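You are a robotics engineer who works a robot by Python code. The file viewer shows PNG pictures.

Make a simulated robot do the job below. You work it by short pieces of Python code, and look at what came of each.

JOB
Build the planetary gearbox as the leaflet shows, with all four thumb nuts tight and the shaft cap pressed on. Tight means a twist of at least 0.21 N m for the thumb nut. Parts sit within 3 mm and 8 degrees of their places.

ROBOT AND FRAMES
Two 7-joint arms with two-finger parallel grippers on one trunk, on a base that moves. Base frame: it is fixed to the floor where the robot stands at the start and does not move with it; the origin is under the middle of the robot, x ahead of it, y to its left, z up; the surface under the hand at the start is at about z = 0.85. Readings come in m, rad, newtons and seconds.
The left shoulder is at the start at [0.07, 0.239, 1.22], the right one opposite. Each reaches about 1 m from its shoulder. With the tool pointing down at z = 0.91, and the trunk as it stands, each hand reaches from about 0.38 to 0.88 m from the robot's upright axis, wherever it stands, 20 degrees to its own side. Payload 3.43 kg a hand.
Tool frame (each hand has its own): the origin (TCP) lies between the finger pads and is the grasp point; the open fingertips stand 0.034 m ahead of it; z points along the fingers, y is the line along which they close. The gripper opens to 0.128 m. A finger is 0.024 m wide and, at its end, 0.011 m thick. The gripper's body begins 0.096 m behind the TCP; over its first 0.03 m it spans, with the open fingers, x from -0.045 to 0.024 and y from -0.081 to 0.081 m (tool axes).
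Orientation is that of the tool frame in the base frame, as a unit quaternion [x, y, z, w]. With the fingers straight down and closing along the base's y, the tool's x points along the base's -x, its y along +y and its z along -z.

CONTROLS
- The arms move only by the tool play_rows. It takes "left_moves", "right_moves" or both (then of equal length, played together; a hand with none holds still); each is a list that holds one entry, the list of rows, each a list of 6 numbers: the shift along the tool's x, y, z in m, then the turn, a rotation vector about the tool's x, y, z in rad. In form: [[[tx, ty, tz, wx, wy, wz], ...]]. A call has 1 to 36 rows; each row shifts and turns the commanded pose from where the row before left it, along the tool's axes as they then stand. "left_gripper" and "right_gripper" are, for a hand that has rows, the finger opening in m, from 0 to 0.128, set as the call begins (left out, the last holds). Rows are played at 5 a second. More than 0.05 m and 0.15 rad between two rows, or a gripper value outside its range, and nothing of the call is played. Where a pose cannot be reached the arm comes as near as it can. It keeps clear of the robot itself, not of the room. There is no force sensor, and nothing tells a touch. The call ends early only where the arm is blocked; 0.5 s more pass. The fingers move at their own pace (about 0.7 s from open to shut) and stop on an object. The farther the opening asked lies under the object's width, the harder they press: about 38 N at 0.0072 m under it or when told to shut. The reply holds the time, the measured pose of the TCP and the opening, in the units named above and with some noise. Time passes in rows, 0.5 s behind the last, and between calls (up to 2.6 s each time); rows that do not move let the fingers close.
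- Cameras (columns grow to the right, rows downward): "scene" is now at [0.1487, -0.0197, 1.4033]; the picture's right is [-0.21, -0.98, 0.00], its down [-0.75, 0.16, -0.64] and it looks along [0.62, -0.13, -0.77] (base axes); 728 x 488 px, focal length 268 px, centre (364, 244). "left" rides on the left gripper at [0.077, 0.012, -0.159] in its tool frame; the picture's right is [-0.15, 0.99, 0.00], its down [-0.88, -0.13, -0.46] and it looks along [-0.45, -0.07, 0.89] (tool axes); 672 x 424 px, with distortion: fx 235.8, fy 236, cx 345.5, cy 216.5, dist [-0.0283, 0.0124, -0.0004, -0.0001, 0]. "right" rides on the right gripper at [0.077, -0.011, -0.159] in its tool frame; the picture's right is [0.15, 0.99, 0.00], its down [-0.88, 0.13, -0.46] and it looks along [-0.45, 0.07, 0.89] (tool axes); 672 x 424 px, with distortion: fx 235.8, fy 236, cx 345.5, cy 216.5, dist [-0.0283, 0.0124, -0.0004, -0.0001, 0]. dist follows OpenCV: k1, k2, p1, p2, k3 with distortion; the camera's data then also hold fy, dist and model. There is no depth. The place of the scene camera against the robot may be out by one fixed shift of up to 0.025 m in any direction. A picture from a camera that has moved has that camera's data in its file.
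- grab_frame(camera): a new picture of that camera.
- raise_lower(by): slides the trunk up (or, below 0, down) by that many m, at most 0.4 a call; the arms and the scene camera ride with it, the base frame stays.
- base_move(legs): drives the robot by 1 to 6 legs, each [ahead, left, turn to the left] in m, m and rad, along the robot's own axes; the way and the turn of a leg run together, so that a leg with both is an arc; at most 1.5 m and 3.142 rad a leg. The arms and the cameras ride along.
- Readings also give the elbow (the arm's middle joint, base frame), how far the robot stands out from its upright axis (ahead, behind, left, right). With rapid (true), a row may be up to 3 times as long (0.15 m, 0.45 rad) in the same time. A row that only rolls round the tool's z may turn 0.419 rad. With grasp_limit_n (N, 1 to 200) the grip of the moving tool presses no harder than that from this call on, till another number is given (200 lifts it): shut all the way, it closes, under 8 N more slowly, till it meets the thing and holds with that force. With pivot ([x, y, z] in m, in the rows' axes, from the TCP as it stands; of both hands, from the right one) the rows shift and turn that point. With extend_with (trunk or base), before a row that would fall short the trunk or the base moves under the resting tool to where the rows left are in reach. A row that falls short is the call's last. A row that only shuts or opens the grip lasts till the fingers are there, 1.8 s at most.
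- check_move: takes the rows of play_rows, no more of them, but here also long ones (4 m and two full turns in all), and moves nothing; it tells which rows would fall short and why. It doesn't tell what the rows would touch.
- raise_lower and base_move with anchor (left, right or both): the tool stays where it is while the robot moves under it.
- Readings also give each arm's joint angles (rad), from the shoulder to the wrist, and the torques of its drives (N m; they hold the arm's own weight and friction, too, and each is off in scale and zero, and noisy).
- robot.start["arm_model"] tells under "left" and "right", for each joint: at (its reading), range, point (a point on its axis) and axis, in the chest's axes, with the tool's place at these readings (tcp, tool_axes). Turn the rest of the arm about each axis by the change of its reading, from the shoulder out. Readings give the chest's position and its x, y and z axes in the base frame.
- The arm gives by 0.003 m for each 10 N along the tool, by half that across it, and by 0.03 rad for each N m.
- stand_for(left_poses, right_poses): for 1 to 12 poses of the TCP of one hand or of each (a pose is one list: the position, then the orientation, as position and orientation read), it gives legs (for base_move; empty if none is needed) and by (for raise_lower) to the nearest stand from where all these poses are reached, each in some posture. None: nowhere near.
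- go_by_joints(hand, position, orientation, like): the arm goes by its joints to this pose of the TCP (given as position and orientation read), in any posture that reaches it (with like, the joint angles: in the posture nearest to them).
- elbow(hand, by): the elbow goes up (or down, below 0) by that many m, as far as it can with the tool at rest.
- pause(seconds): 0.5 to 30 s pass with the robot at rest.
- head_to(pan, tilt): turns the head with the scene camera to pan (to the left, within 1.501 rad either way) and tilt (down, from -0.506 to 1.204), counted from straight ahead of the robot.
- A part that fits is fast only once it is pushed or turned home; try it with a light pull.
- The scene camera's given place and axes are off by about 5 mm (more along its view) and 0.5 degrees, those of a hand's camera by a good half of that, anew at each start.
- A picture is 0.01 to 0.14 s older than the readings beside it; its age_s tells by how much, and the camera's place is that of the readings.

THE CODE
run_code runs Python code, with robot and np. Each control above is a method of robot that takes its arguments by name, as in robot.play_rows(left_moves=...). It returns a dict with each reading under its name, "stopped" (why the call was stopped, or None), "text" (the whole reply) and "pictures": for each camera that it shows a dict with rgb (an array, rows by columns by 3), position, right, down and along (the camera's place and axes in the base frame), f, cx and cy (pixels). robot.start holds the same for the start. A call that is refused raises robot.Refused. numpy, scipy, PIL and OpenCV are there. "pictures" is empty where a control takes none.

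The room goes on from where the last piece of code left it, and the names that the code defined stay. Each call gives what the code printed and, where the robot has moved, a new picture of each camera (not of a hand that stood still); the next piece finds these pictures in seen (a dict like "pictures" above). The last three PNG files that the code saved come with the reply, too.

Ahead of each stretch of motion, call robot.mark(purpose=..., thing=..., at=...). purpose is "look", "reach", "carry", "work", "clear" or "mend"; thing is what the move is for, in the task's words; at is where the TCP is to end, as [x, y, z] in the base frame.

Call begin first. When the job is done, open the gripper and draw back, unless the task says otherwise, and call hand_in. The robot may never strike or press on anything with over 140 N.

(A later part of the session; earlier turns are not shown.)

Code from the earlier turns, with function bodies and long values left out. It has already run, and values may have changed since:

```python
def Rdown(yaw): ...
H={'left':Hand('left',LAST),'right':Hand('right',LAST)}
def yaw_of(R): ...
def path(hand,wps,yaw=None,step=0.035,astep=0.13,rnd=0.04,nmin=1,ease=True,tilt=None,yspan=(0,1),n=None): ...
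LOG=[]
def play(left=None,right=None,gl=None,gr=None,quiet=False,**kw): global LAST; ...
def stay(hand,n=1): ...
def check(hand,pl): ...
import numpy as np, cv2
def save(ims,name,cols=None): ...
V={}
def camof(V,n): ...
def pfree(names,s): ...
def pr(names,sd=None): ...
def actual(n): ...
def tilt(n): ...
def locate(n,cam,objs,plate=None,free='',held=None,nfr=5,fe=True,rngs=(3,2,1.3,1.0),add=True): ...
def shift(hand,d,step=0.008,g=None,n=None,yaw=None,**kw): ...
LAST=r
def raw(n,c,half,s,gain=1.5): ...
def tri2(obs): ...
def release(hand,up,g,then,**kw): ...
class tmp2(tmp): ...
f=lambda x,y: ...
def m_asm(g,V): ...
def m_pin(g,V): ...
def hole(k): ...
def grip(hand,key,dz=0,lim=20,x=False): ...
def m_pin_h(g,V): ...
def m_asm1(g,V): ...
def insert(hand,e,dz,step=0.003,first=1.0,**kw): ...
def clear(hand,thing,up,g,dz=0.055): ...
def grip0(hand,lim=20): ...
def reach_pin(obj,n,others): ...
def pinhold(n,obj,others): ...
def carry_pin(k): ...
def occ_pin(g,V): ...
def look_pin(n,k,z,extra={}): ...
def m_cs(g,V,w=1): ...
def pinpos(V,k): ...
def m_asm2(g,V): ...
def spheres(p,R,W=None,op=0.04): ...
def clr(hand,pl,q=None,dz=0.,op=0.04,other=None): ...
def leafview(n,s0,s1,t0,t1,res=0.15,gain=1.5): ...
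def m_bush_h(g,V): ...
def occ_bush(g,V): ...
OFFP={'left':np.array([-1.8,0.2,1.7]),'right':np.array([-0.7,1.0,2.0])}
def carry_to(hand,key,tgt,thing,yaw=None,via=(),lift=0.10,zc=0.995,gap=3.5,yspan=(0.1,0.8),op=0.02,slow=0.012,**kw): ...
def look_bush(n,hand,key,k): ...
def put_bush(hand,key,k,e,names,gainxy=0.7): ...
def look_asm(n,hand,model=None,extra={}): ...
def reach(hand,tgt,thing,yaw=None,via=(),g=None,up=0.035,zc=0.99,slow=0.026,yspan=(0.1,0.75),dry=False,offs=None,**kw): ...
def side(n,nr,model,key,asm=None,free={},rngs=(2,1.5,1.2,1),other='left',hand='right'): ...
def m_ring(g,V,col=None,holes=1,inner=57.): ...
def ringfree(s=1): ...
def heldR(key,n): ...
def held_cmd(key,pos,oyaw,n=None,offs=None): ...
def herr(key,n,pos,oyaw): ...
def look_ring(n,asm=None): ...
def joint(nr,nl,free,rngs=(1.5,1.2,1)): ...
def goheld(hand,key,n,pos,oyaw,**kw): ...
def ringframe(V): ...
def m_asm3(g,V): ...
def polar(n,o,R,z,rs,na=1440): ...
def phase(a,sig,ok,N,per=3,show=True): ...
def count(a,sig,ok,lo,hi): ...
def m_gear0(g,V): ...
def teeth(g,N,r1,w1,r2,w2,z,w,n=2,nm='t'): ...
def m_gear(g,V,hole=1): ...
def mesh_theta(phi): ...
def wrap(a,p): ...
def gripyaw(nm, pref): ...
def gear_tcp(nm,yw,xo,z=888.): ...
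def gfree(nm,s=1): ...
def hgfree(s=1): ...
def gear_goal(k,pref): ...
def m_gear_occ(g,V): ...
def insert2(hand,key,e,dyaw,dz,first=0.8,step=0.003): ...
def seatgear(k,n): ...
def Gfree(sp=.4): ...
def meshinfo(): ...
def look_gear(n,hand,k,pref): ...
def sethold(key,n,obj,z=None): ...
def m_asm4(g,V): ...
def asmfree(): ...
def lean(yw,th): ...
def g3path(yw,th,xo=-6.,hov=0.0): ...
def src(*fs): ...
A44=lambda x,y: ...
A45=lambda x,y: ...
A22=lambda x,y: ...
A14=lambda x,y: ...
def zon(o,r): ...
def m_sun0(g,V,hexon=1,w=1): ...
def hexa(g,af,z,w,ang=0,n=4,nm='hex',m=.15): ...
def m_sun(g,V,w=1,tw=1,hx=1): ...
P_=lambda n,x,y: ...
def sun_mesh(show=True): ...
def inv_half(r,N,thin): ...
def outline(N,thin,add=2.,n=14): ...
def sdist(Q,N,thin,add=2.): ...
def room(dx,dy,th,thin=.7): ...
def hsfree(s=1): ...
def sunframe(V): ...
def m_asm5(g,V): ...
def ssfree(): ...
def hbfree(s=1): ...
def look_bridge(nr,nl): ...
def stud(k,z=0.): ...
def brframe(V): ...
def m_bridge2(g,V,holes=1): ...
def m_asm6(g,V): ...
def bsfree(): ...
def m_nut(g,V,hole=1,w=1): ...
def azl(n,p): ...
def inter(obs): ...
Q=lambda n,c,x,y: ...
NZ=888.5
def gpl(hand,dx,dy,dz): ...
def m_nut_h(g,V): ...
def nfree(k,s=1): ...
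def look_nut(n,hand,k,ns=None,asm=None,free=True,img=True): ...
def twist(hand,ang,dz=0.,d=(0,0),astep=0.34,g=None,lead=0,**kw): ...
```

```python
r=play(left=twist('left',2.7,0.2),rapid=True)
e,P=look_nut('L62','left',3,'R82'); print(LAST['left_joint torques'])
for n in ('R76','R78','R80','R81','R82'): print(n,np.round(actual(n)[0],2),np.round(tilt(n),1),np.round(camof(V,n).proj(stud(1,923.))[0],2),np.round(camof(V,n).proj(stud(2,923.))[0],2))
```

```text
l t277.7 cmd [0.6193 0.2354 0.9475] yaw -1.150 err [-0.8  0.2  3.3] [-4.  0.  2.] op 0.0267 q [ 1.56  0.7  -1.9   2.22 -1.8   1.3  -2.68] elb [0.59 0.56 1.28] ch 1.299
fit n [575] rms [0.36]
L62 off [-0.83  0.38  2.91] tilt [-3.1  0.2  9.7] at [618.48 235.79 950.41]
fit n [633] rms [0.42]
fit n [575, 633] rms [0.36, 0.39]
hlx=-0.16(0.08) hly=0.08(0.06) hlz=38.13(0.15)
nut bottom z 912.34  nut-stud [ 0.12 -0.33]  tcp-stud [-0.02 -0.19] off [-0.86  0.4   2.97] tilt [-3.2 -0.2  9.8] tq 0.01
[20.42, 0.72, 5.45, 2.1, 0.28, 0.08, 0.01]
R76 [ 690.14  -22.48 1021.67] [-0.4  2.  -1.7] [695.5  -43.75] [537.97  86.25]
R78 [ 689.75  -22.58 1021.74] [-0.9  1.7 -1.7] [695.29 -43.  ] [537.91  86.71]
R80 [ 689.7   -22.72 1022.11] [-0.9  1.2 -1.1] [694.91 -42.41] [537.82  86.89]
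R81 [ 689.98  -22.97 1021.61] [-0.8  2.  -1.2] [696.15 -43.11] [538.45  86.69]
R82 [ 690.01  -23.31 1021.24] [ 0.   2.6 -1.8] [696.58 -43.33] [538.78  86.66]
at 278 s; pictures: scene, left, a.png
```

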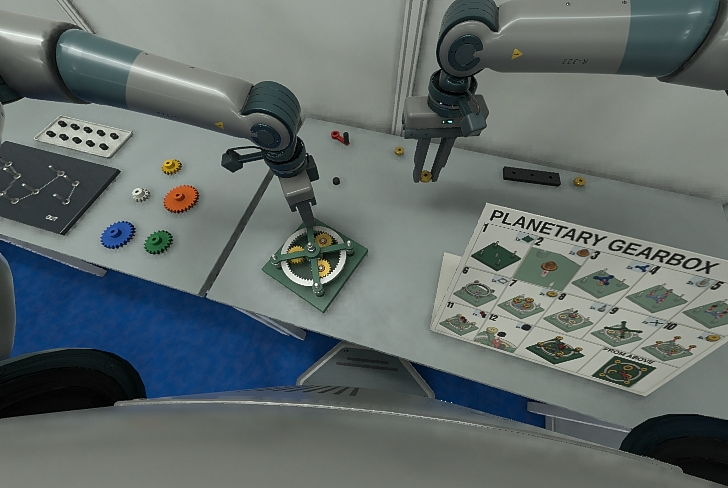

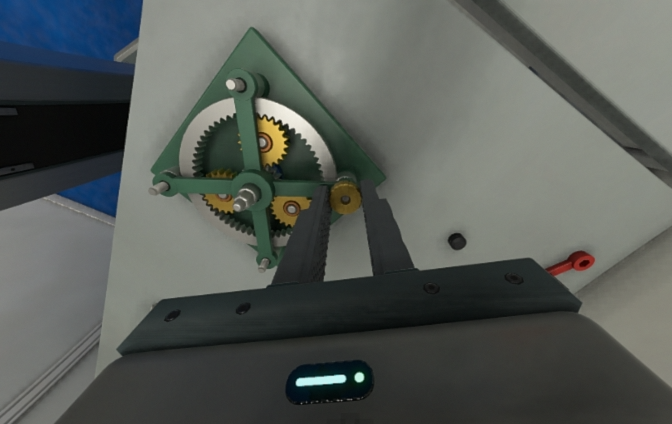

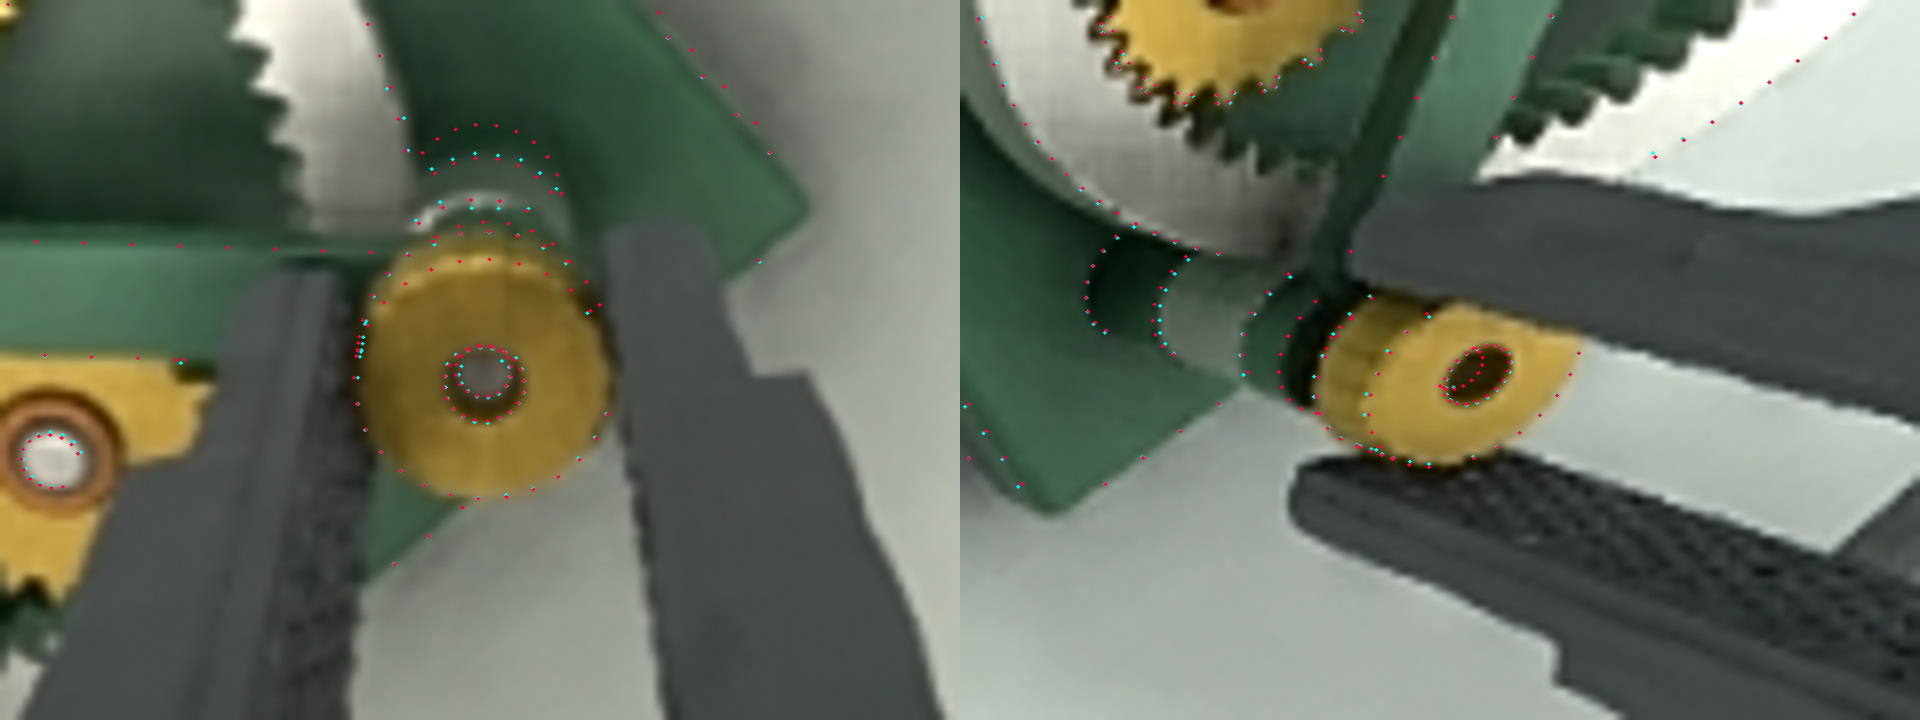

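```python
def windback(hand,ang,dz,d=(0,0),g=0.039):
    pl=twist(hand,-ang,0,d,astep=0.44,lead=1); pl=pl[:1]+[(p+[0,0,dz*1e-3],R,y) for p,R,y in pl[1:]]
    return play(**{hand:pl,'g'+hand[0]:g},rapid=True,quiet=True)
def stroke(hand,ang,dz,close=True,d=(0,0),astep=0.39,lim=25):
    pl=twist(hand,ang,dz,d,astep=astep,lead=1 if close else 0)
    return play(**{hand:pl,**({'g'+hand[0]:0.} if close else {})},rapid=True,grasp_limit_n=lim)
t0=LAST['time_s']; r=windback('left',5.4,2.6); print(r['time_s']-t0,r['stopped'],r['left_opening'],np.round(r['left_joint angles'],2))
e,P=look_nut('L63','left',3,'R83',img=False)
r=stroke('left',5.4,2.0)
e,P=look_nut('L64','left',3,'R84'); print(LAST['left_joint torques'])
```

```text
3.8000000000000114 None 0.0391 [ 1.18  0.73 -1.43  2.22 -1.87  1.65  2.62]
fit n [409] rms [0.32]
L63 off [-0.92  0.07  0.54] tilt [-4.2  0.5  3. ] at [618.39 235.48 950.64]
fit n [638] rms [0.4]
fit n [410, 639] rms [0.32, 0.39]
hlx=0.42(0.09) hly=-0.04(0.06) hlz=38.30(0.17)
nut bottom z 912.37  nut-stud [ 0.1  -0.17]  tcp-stud [-0.04 -0.53] off [-0.86  0.09  0.57] tilt [-4.3  0.8  3. ] tq 0.03
l t285.5 cmd [0.6193 0.2354 0.9481] yaw -1.150 err [-0.8 -0.8  1.1] [-3. -1. -3.] op 0.0272 q [ 1.57  0.7  -1.9   2.23 -1.79  1.31 -2.69] elb [0.59 0.56 1.28] ch 1.294
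fit n [584] rms [0.36]
L64 off [-0.6  -0.16  1.54] tilt [-2.8 -0.2  8.5] at [618.72 235.24 949.64]
fit n [649] rms [0.39]
fit n [584, 651] rms [0.37, 0.39]
hlx=0.56(0.08) hly=0.10(0.06) hlz=38.32(0.15)
nut bottom z 911.37  nut-stud [ 0.11 -0.2 ]  tcp-stud [ 0.25 -0.73] off [-0.6  -0.15  1.59] tilt [-2.8 -0.4  8.5] tq -0.03
[22.03, 0.69, 6.37, 2.69, 0.53, 0.19, -0.03]
at 286 s; pictures: scene, a.png
```

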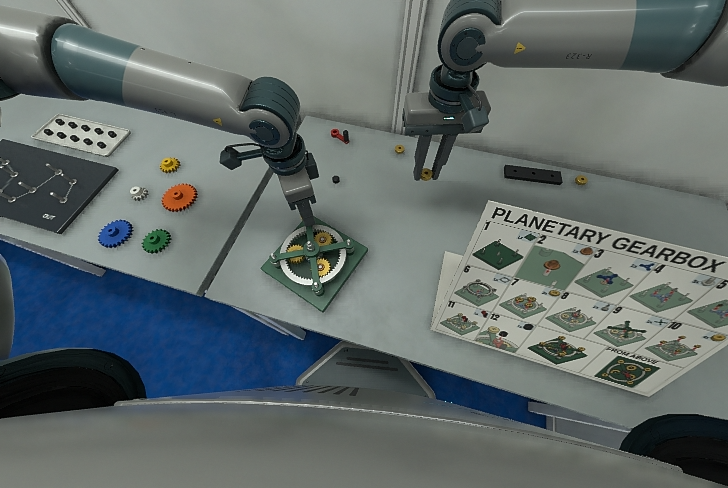

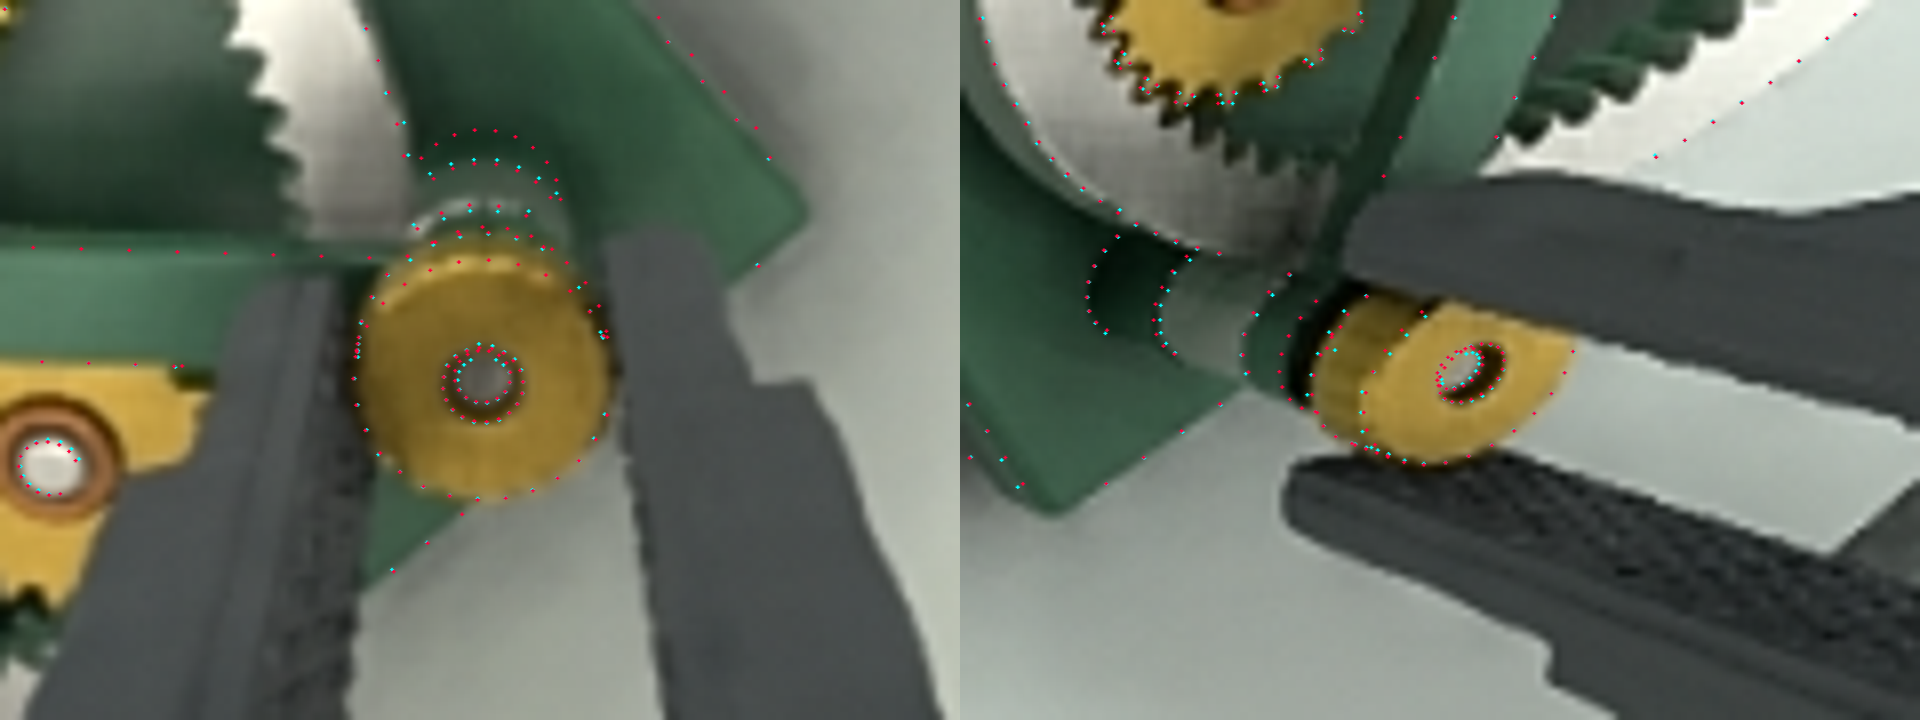

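```python
NV={'L':64,'R':84}
def nn(c): NV[c]+=1; return c+str(NV[c])
for i in range(2):
    r=windback('left',5.4,0.7,d=(0,0.2) if i==0 else (0,0)); r=stroke('left',5.4,1.7)
    e,P=look_nut(nn('L'),'left',3,nn('R'))
    if abs(LAST['left_joint torques'][6])>0.18 or r['stopped']: break
```

```text
l t293.5 cmd [0.6193 0.2356 0.9471] yaw -1.150 err [-0.2 -0.4  2.5] [ 1. -3. -3.] op 0.0272 q [ 1.56  0.7  -1.9   2.22 -1.8   1.31 -2.68] elb [0.59 0.56 1.28] ch 1.297
fit n [572] rms [0.37]
L65 off [-0.76 -0.39  2.22] tilt [-0.2 -3.1  0.6] at [618.56 235.22 949.32]
fit n [644] rms [0.41]
fit n [572, 648] rms [0.37, 0.4]
hlx=0.55(0.08) hly=0.15(0.06) hlz=39.14(0.15)
nut bottom z 910.18  nut-stud [ 0.12 -0.12]  tcp-stud [ 0.18 -0.69] off [-0.75 -0.39  2.22] tilt [-0.2 -3.   0.6] tq -0.06
l t301.7 cmd [0.6193 0.2356 0.9461] yaw -1.150 err [-0.8 -1.2  2.1] [-1. -2. -3.] op 0.0269 q [ 1.55  0.7  -1.91  2.22 -1.8   1.3  -2.69] elb [0.59 0.56 1.28] ch 1.299
fit n [583] rms [0.36]
L66 off [-0.7  -0.25  1.57] tilt [-0.9 -0.8 -1.4] at [618.61 235.36 947.67]
fit n [649] rms [0.4]
fit n [582, 653] rms [0.36, 0.39]
hlx=0.33(0.08) hly=0.05(0.06) hlz=38.56(0.15)
nut bottom z 909.16  nut-stud [ 0.08 -0.25]  tcp-stud [ 0.16 -0.56] off [-0.71 -0.24  1.62] tilt [-0.9 -1.1 -1.4] tq -0.02
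at 302 s; pictures: scene, a.png
```

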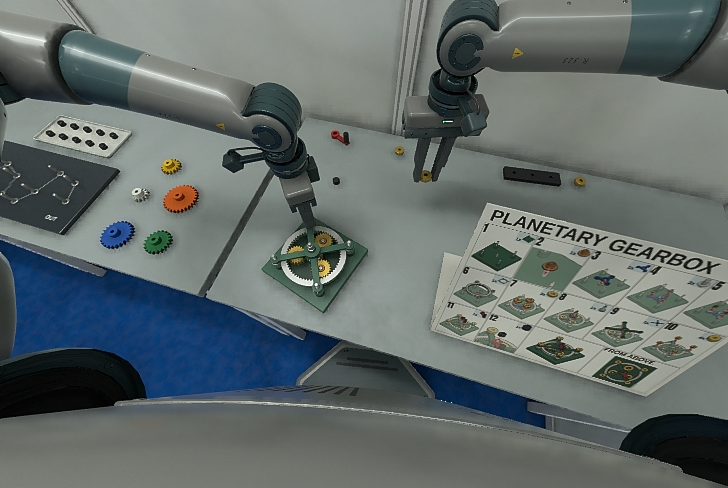

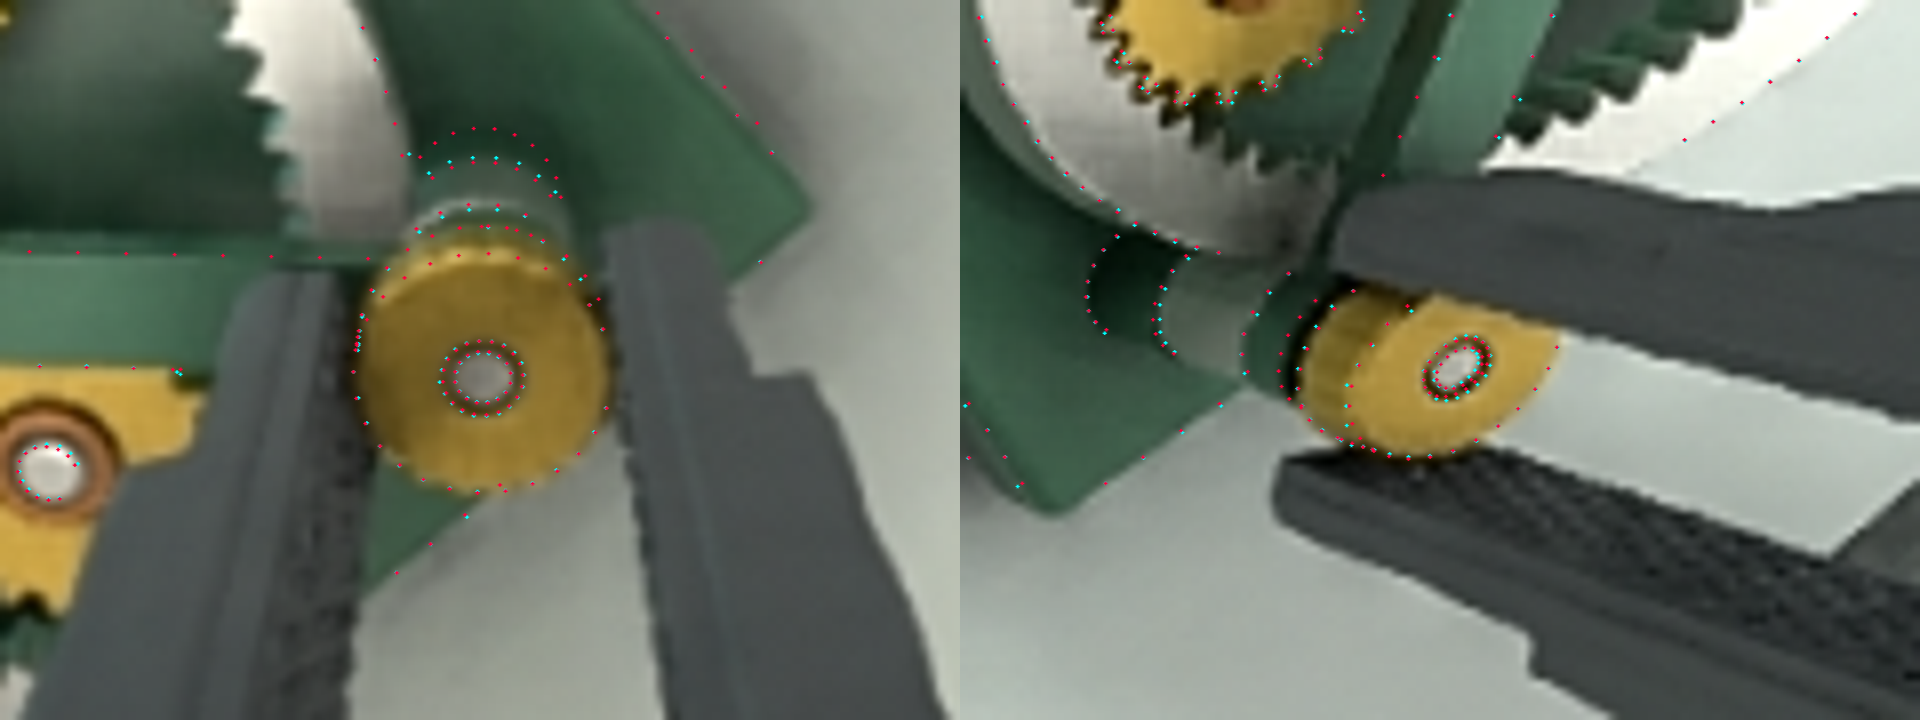

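```python
TQ0={'left':-0.015,'right':-0.38}
def creep(hand,total,seg=0.6,lim=18,thr=0.15,close=True,pre=0.3):
    done=0.; first=True
    while done<total-1e-6:
        a=min(seg,total-done)
        pl=twist(hand,a,a*0.2+(pre if first else 0),astep=0.3,lead=1 if (first and close) else 0)
        r=play(**{hand:pl,**({'g'+hand[0]:0.} if (first and close) else {})},rapid=True,grasp_limit_n=lim,quiet=True); first=False; done+=a
        tq=r[hand+'_joint torques'][6]-TQ0[hand]; l=LOG[-1]; print('turned %.2f tq %.2f yawlag %.0f z %.1f op %.4f'%(done,tq,l[5][2],l[4][2],l[6]))
        if abs(tq)>thr or r['stopped']: return done,tq
    return done,None
r=windback('left',5.4,0.9)
done,tq=creep('left',5.4)
e,P=look_nut(nn('L'),'left',3,nn('R'))
```

```text
turned 0.60 tq 0.00 yawlag -3 z 3.3 op 0.0266
turned 1.20 tq -0.06 yawlag 2 z 3.3 op 0.0266
turned 1.80 tq -0.03 yawlag 0 z 3.4 op 0.0266
turned 2.40 tq -0.07 yawlag -5 z 3.3 op 0.0266
turned 3.00 tq -0.04 yawlag -0 z 3.3 op 0.0266
turned 3.60 tq -0.15 yawlag 2 z 3.3 op 0.0266
turned 4.20 tq -0.16 yawlag 10 z 1.7 op 0.0270
fit n [618] rms [0.31]
L67 off [-2.85  0.05  1.83] tilt [-0.5  2.4 16.4] at [616.46 235.66 947.69]
fit n [589] rms [0.4]
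fit n [618, 589] rms [0.31, 0.4]
hlx=-1.85(0.22) hly=0.18(0.08) hlz=38.07(0.46)
nut bottom z 909.62  nut-stud [-0.26  0.04]  tcp-stud [-2.08 -0.26] off [-2.85  0.05  1.83] tilt [-0.5  2.4 16.4] tq -0.17
at 314 s; pictures: scene, left, a.png
```

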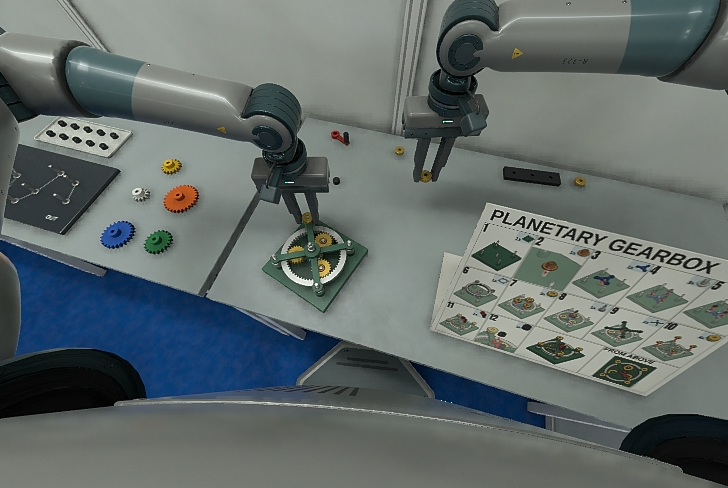

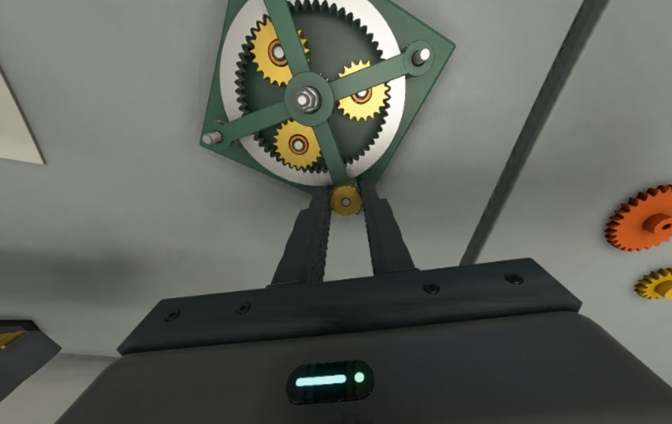

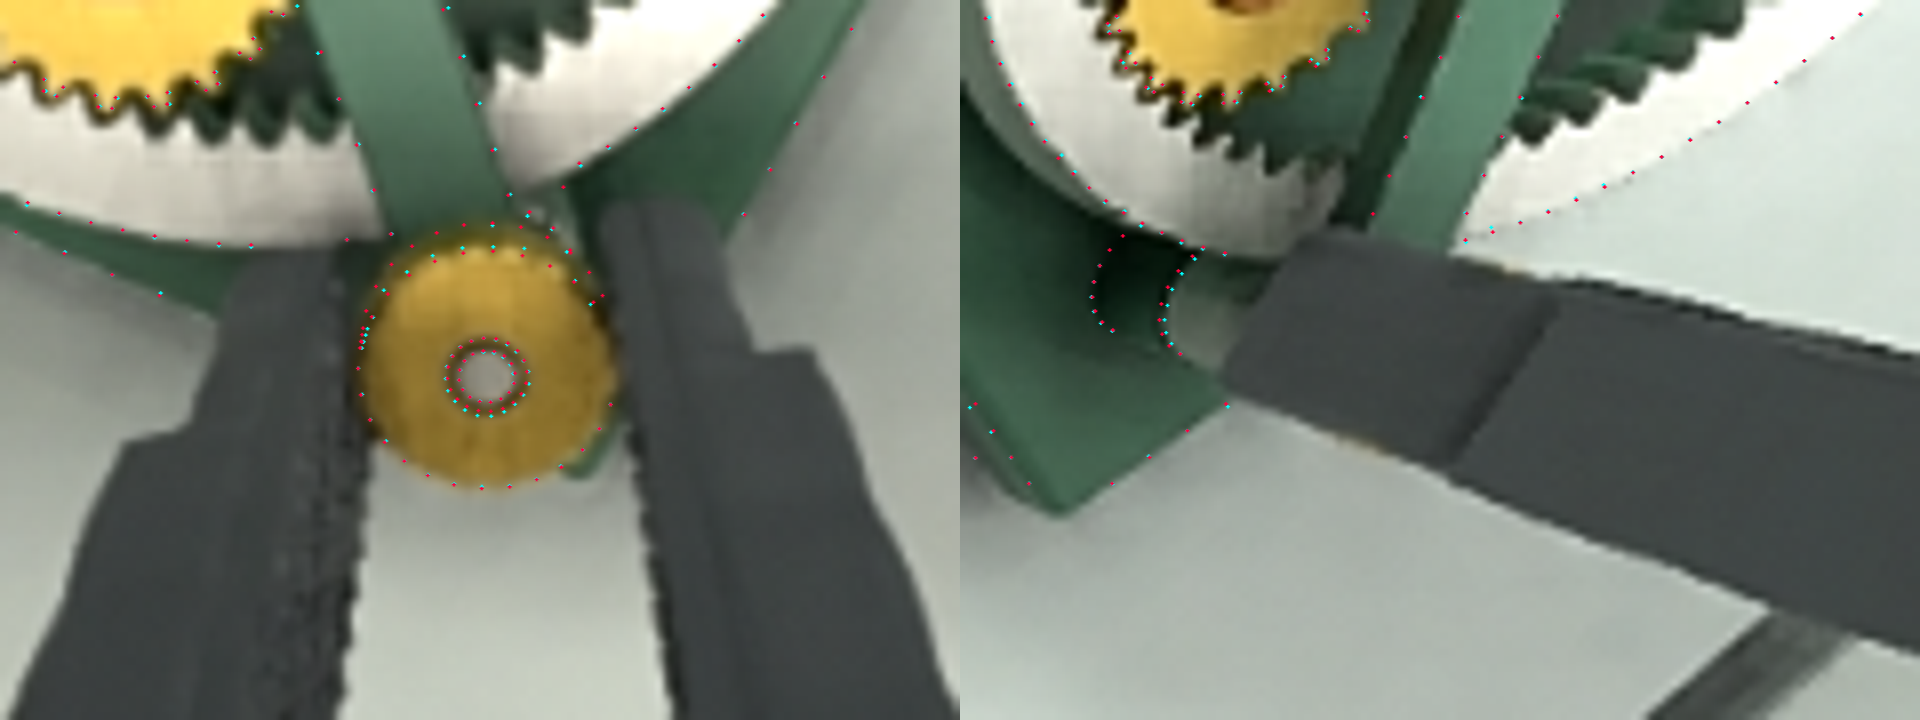

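```python
for l in LOG[-8:]: print(l[8],np.round(l[4],1),np.round(l[5]))
for i in range(3):
    r=play(left=twist('left',0.12,0.0,astep=0.12,lead=1 if i==0 else 0),gl=0. if i==0 else None,grasp_limit_n=200,quiet=True); l=LOG[-1]
    print('tq %.2f'%(l[8][6]-TQ0['left']),np.round(l[4],1),np.round(l[5]),l[6],l[8])
e,P=look_nut(nn('L'),'left',3,nn('R'))
```

```text
[20.72, 3.48, 7.76, 2.97, -0.11, 0.12, -0.01] [-1.5  0.7  0.9] [-5.  4.  2.]
[19.37, 3.86, 5.57, 3.5, 0.72, 0.18, -0.01] [-1.2  0.8  3.3] [-1.  2. -3.]
[20.1, 3.82, 5.75, 3.24, 0.69, 0.14, -0.07] [-1.2  0.7  3.3] [ 2. -0.  2.]
[20.16, 3.6, 5.93, 3.2, 0.6, 0.17, -0.04] [-1.4  0.7  3.4] [-1. -2.  0.]
[19.83, 2.56, 5.76, 3.42, 0.76, -0.05, -0.08] [-1.4  0.6  3.3] [-1. -2. -5.]
[21.14, 2.44, 5.98, 3.51, 0.79, 0.24, -0.06] [-1.4  0.7  3.3] [-2. -1. -0.]
[20.52, 0.72, 6.36, 3.02, 0.51, -0.18, -0.16] [-1.3 -0.8  3.3] [-1. -3.  2.]
[22.33, 0.37, 7.08, 2.3, -0.17, -0.36, -0.17] [-2.6  1.6  1.7] [-0.  4. 10.]
tq -0.28 [-2.3  1.8  1.7] [ 2. -0.  8.] 0.0268 [22.33, 0.82, 7.54, 2.15, -0.39, -0.55, -0.3]
tq -0.27 [-1.9  0.9  1.5] [2. 2. 6.] 0.0269 [21.34, 0.07, 7.27, 2.44, -0.2, -0.6, -0.29]
tq -0.16 [-1.9  1.1  1.2] [4. 1. 1.] 0.0268 [21.55, -0.24, 7.2, 1.88, -0.01, -0.62, -0.17]
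fit n [641] rms [0.34]
L68 off [-2.24  0.5   1.41] tilt [2.9 0.8 9.1] at [617.08 236.11 947.27]
fit n [599] rms [0.4]
fit n [641, 597] rms [0.34, 0.39]
hlx=-1.90(0.11) hly=0.16(0.07) hlz=38.88(0.23)
nut bottom z 908.39  nut-stud [ 0.44 -0.08]  tcp-stud [-1.42  0.3 ] off [-2.23  0.5   1.41] tilt [3.  0.9 9.1] tq -0.17
at 316 s; pictures: scene, left, a.png
```

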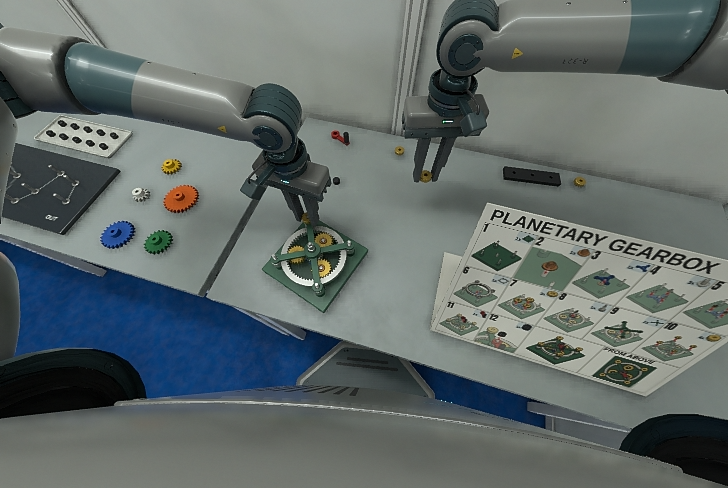

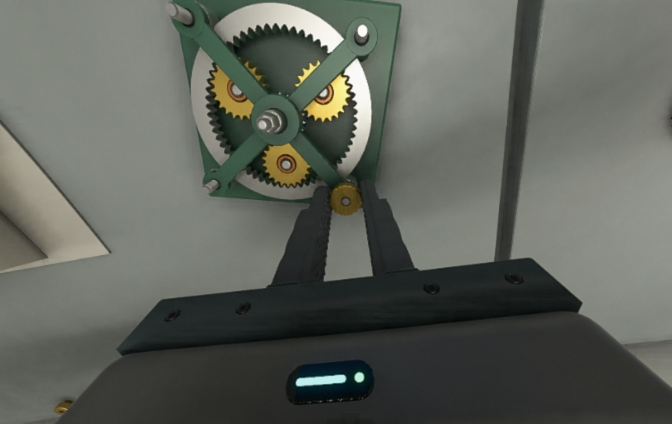

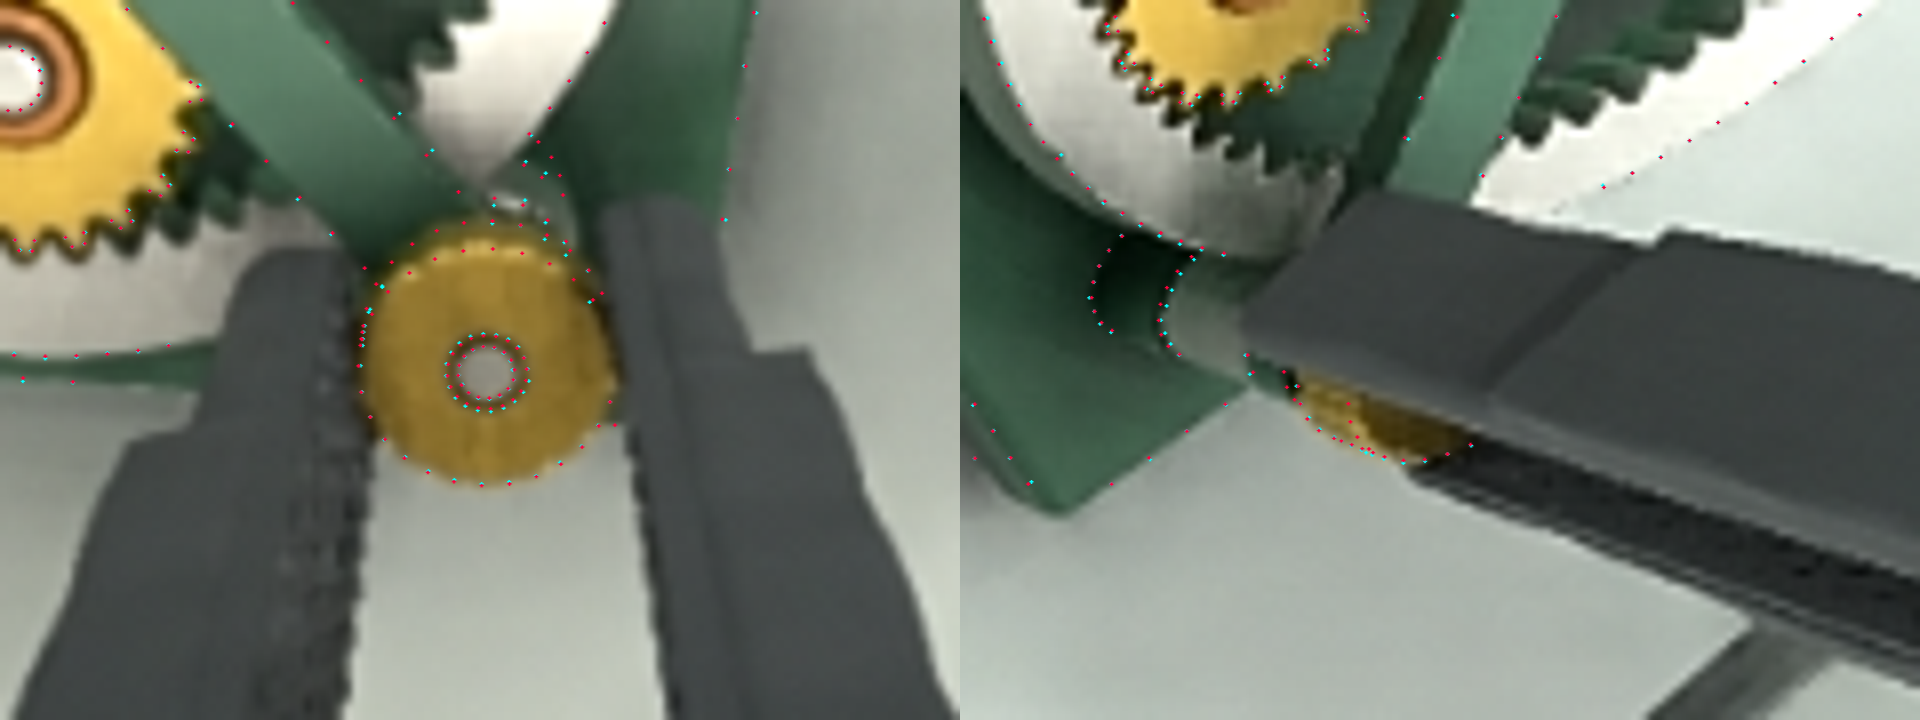

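```python
def ribsig(n,o,R,z,rs=(12.6,13.0,13.4)):
    a,im,ok=polar(n,o,R,z,np.array(rs),720); return a,im,ok
for n,nm in (('R11','n3'),('R17','n3'),('R9','n3'),('R74','n3'),('L54','n1'),('R62','n2')):
    o=np.array([V[nm+'x'],V[nm+'y'],V['tz']]); a,im,ok=ribsig(n,o,np.eye(3),V['nutH']-.5); s=im[...,0].mean(0)-im[...,2].mean(0)
    from scipy.ndimage import gaussian_filter1d as gf
    s=s-gf(s,20,mode='wrap'); F=np.abs(np.fft.rfft(s*ok)); print(n,np.argsort(-F[12:40])[:3]+12,np.round(np.sort(F[12:40])[::-1][:3]))
ims=[]
for n in ('L62','L64','L65','L66','L67','L68'):
    o,R=actual(n); P=stud(3,0); 
    c=camof(V,n); ims.append(raw(n,c.proj(stud(3,921.))[0],(22,22),14,gain=1.9))
save(ims,'a.png',3)
```

```text
R11 [18 20 17] [691. 413. 390.]
R17 [18 20 17] [722. 269. 264.]
R9 [18 20 21] [461. 304. 197.]
R74 [18 17 13] [546. 154. 145.]
L54 [18 12 16] [514. 219. 121.]
R62 [18 17 13] [595. 131. 103.]
at 316 s; pictures: a.png
```

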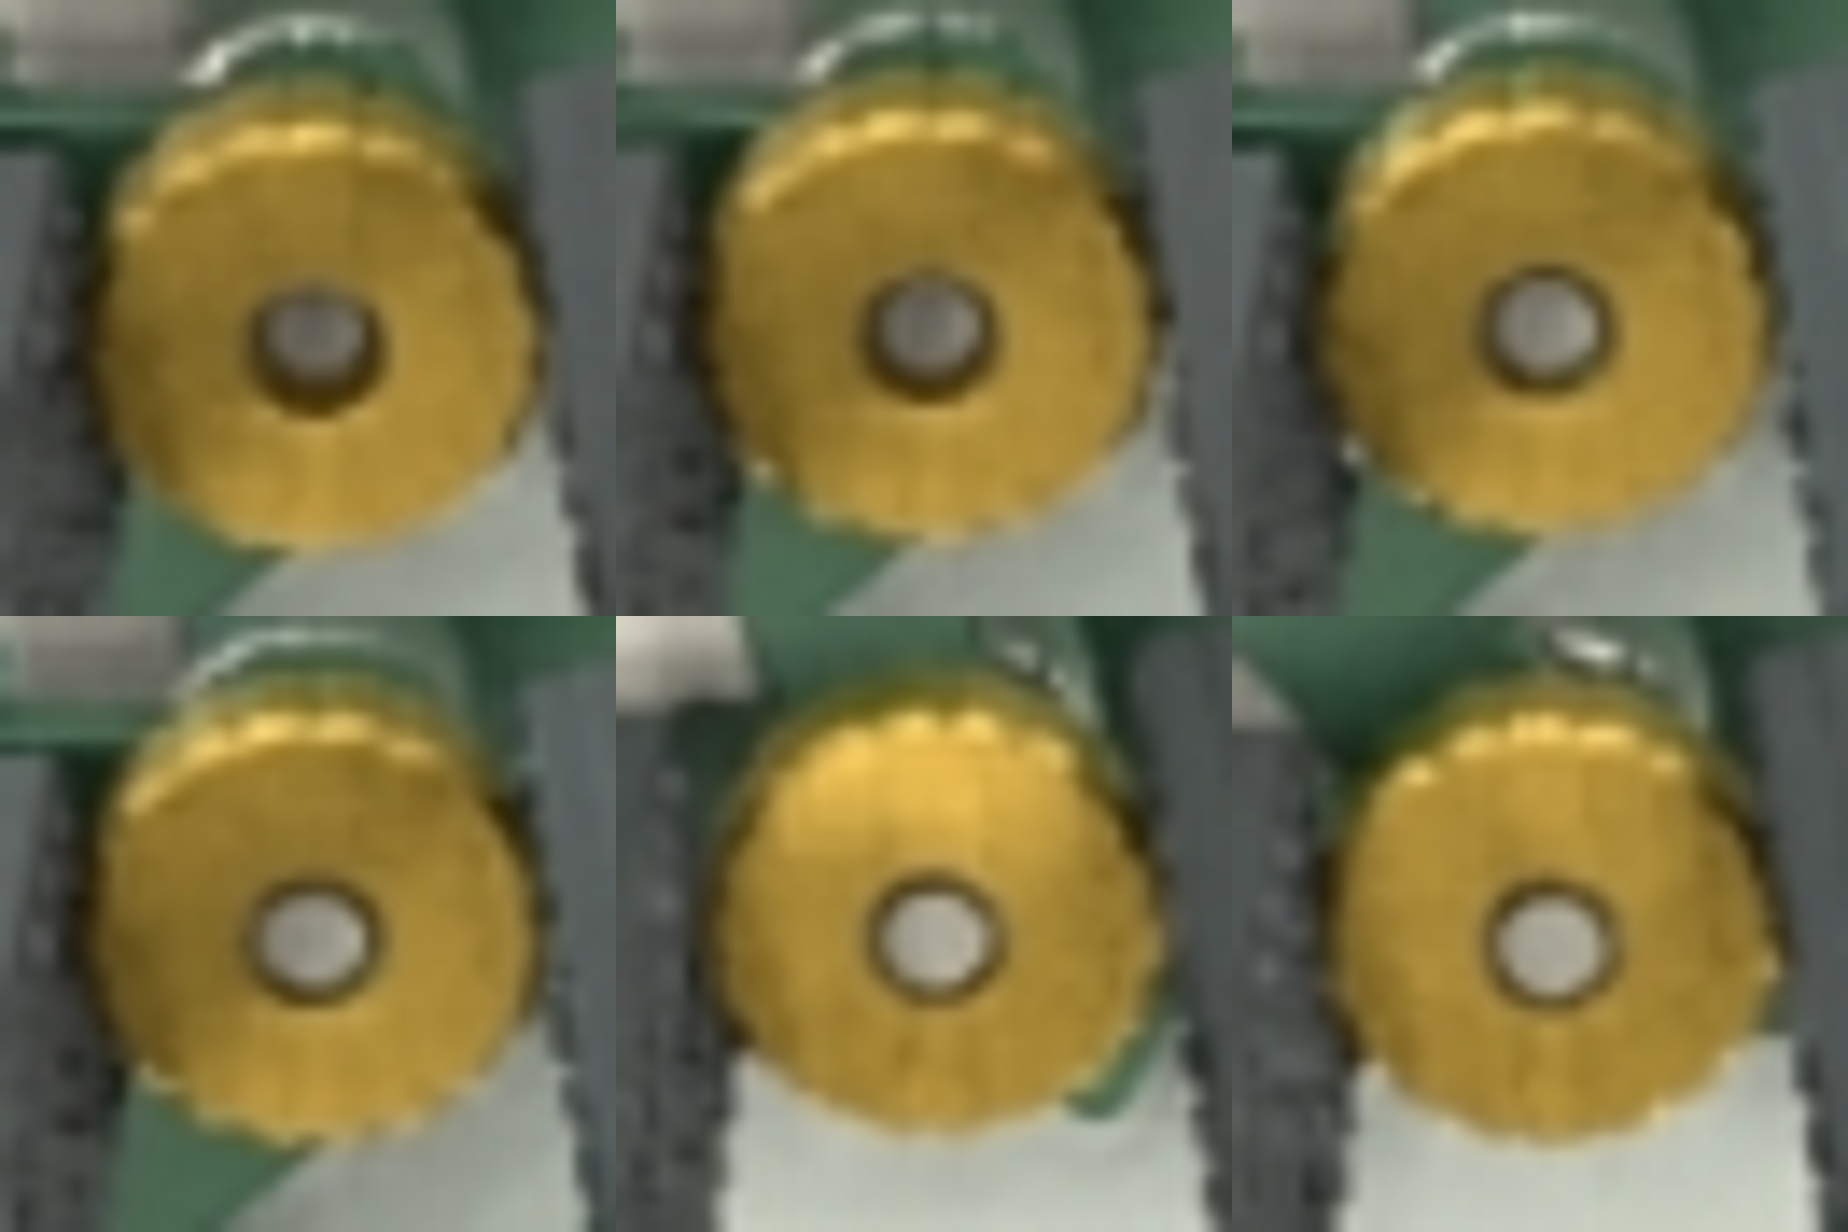

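```python
def ribphase(n,P,show=True):
    a,im,ok=polar(n,np.array(P,float),np.eye(3),V['nutH']-.5,np.array([12.6,13.0,13.4]),720); s=im[...,0].mean(0)-im[...,2].mean(0)
    s=s-gf(s,14,mode='wrap'); z=(s*ok*np.exp(18j*a)); ph=np.degrees(np.angle(z.sum()))/18
    if show: print(n,'rib phase %.1f deg amp %.0f'%(ph,abs(z.sum())),'hand yaw %.1f'%np.degrees(yaw_of(actual(n)[1])),[round(float(np.degrees(np.angle(q.sum()))/18),1) for q in z.reshape(6,-1) if abs(q.sum())>30])
    return ph
for n,z in (('L60',913.6),('L61',913.0),('L62',912.4),('L63',912.4),('L64',911.3),('L65',910.2),('L66',909.2),('L67',908.5),('L68',908.4)): ribphase(n,stud(3,z))
```

```text
L60 rib phase -7.2 deg amp 271 hand yaw -116.5 [-5.2, 9.2, -5.6, -8.4, -6.1, -9.3]
L61 rib phase -1.7 deg amp 214 hand yaw 89.5 [-1.2, -0.5, -2.2, -3.5]
L62 rib phase 3.1 deg amp 351 hand yaw -65.3 [1.9, 6.4, 1.2, 4.0, 3.3]
L63 rib phase 3.5 deg amp 331 hand yaw -116.3 [4.9, 3.6, 3.8, 3.5, 2.2]
L64 rib phase -5.5 deg amp 344 hand yaw -65.4 [-7.2, -2.9, -7.6, -5.7, -5.5, -7.0]
L65 rib phase 4.2 deg amp 363 hand yaw -65.9 [3.6, 6.4, 2.0, 4.5, 4.2, 4.8]
L66 rib phase -4.8 deg amp 339 hand yaw -66.0 [-5.2, -3.2, -6.8, -4.4, -4.7, -6.2]
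L67 rib phase 2.3 deg amp 427 hand yaw 3.8 [1.4, 1.1, 3.1, 2.6, 4.7, 1.9]
L68 rib phase -2.4 deg amp 335 hand yaw -17.2 [-3.2, -1.4, -1.4, -4.5, -1.3, -2.8]
at 316 s; pictures: none, as the robot has not moved
```

```python
T=[]
for i in range(6):
    r=robot.pause(seconds=0.5); T.append(r['left_joint torques']+[r['right_joint torques'][6],r['time_s']])
LAST=r; T=np.array(T); print(T); print(T.mean(0))
L=[l[8][6] for l in LOG if l[0]=='left']; print(len(L),np.mean(L[:-12]),np.std(L[:-12]))
```

```text
[[ 21.36  -0.51   7.16   2.49  -0.19  -0.48  -0.09  -0.31 316.8 ]
 [ 21.22   0.68   7.54   2.21  -0.02  -0.83  -0.06  -0.31 317.3 ]
 [ 20.9    0.67   7.58   1.9   -0.05  -0.81  -0.05  -0.47 317.8 ]
 [ 21.37   0.18   7.44   1.91  -0.23  -0.48   0.1   -0.42 318.3 ]
 [ 21.68   0.07   7.3    1.78   0.09  -0.54  -0.16  -0.39 318.8 ]
 [ 20.62   0.87   8.06   2.26  -0.15  -0.89   0.17  -0.36 319.3 ]]
[ 21.1917   0.3267   7.5133   2.0917  -0.0917  -0.6717  -0.015   -0.3767 318.05  ]
59 -0.01148936170212766 0.04166628942035349
at 319 s; pictures: scene
```

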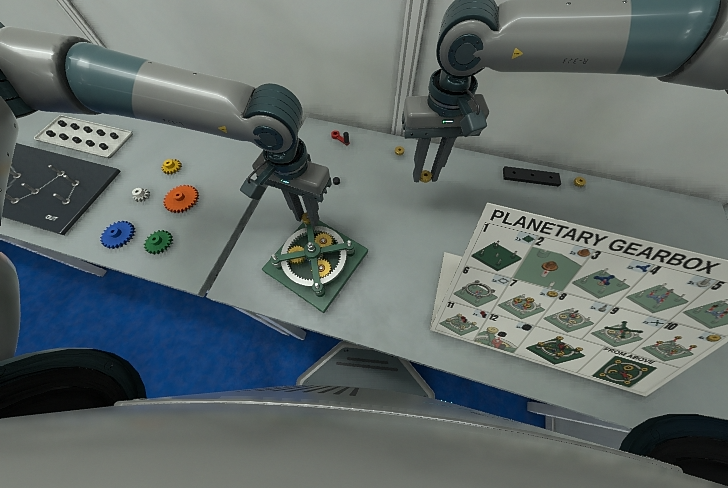

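```python
NUT={}
def m_asm7(g,V):
    m_asm6(g,V)
    for k in NUT: g.frame(stud(k,V['nz%d'%k]),None,'nut%d:'%k); m_nut(g,V,w=.6)
NUT[3]=1; V['nz3']=908.4
n=nn('L'); b,m,sd=locate(n,'left',[],m_asm7,pfree('nz3',1),None,fe=False,rngs=(2.5,1.5,1.2,1)); pr('nz3',sd); ribphase(n,stud(3,V['nz3']))
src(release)
cur=H['left'].p.copy()
with tmp2('left',(cur+[0,0,0.05],H['left'].R,H['left'].yaw)): pass
tL=(np.array([V['n2x'],V['n2y'],NZ+.5])-np.array([-1.5,0,1.2]))*1e-3
plL=stay('left',1)+path('left',[cur+[0,0,0.07],[0.80,0.24,1.01],[tL[0],tL[1],0.99],tL+[0,0,0.026]],yaw=-0.24,step=0.045,rnd=0.055)
with tmp2('left',plL[-1]): plL+=path('left',[tL],step=0.01,ease=False)
OFFP['right']=np.array([-0.3,0.,3.0])
t=(stud(1,926.5)+[0,0,V['hrz']]-OFFP['right'])*1e-3
plR=stay('right',4)+path('right',[[0.60,0.10,1.02],[t[0],t[1],1.01],t+[0,0,0.012]],yaw=1.7,step=0.035,rnd=0.05,yspan=(0.1,0.9),astep=0.14)
with tmp2('right',plR[-1]): plR+=path('right',[t],n=2,ease=False)
clr('left',plL,op=.044,other=plR); clr('right',plR,op=.027,other=plL)
with tmp2('right',plR[-1]): st=twist('right',5.4,12)
clr('right',plR+st,op=.04,other=plL+[plL[-1]]*40)
chk=plR[3::3]+[plR[-1]]+st; r=check('right',chk)
```

```text
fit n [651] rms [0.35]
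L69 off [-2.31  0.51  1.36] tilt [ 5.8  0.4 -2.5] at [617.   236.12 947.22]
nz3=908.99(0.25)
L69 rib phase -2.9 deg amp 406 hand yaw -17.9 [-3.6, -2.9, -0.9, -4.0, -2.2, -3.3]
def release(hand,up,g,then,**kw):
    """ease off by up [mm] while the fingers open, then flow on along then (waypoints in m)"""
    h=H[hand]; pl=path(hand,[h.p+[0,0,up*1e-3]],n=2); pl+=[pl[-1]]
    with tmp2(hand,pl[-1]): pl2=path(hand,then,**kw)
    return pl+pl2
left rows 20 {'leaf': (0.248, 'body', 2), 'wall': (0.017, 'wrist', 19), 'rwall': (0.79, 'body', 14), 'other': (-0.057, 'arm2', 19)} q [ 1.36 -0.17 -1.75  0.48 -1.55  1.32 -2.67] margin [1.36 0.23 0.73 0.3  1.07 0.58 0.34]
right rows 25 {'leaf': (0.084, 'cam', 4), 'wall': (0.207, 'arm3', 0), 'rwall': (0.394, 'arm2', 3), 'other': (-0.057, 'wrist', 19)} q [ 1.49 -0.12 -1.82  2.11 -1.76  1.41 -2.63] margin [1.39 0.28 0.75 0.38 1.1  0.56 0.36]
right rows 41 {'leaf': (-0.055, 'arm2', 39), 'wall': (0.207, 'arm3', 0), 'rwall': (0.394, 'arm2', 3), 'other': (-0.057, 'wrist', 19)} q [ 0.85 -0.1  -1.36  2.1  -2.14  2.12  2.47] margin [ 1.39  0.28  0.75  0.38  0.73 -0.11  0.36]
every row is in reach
at 319 s; pictures: scene
```

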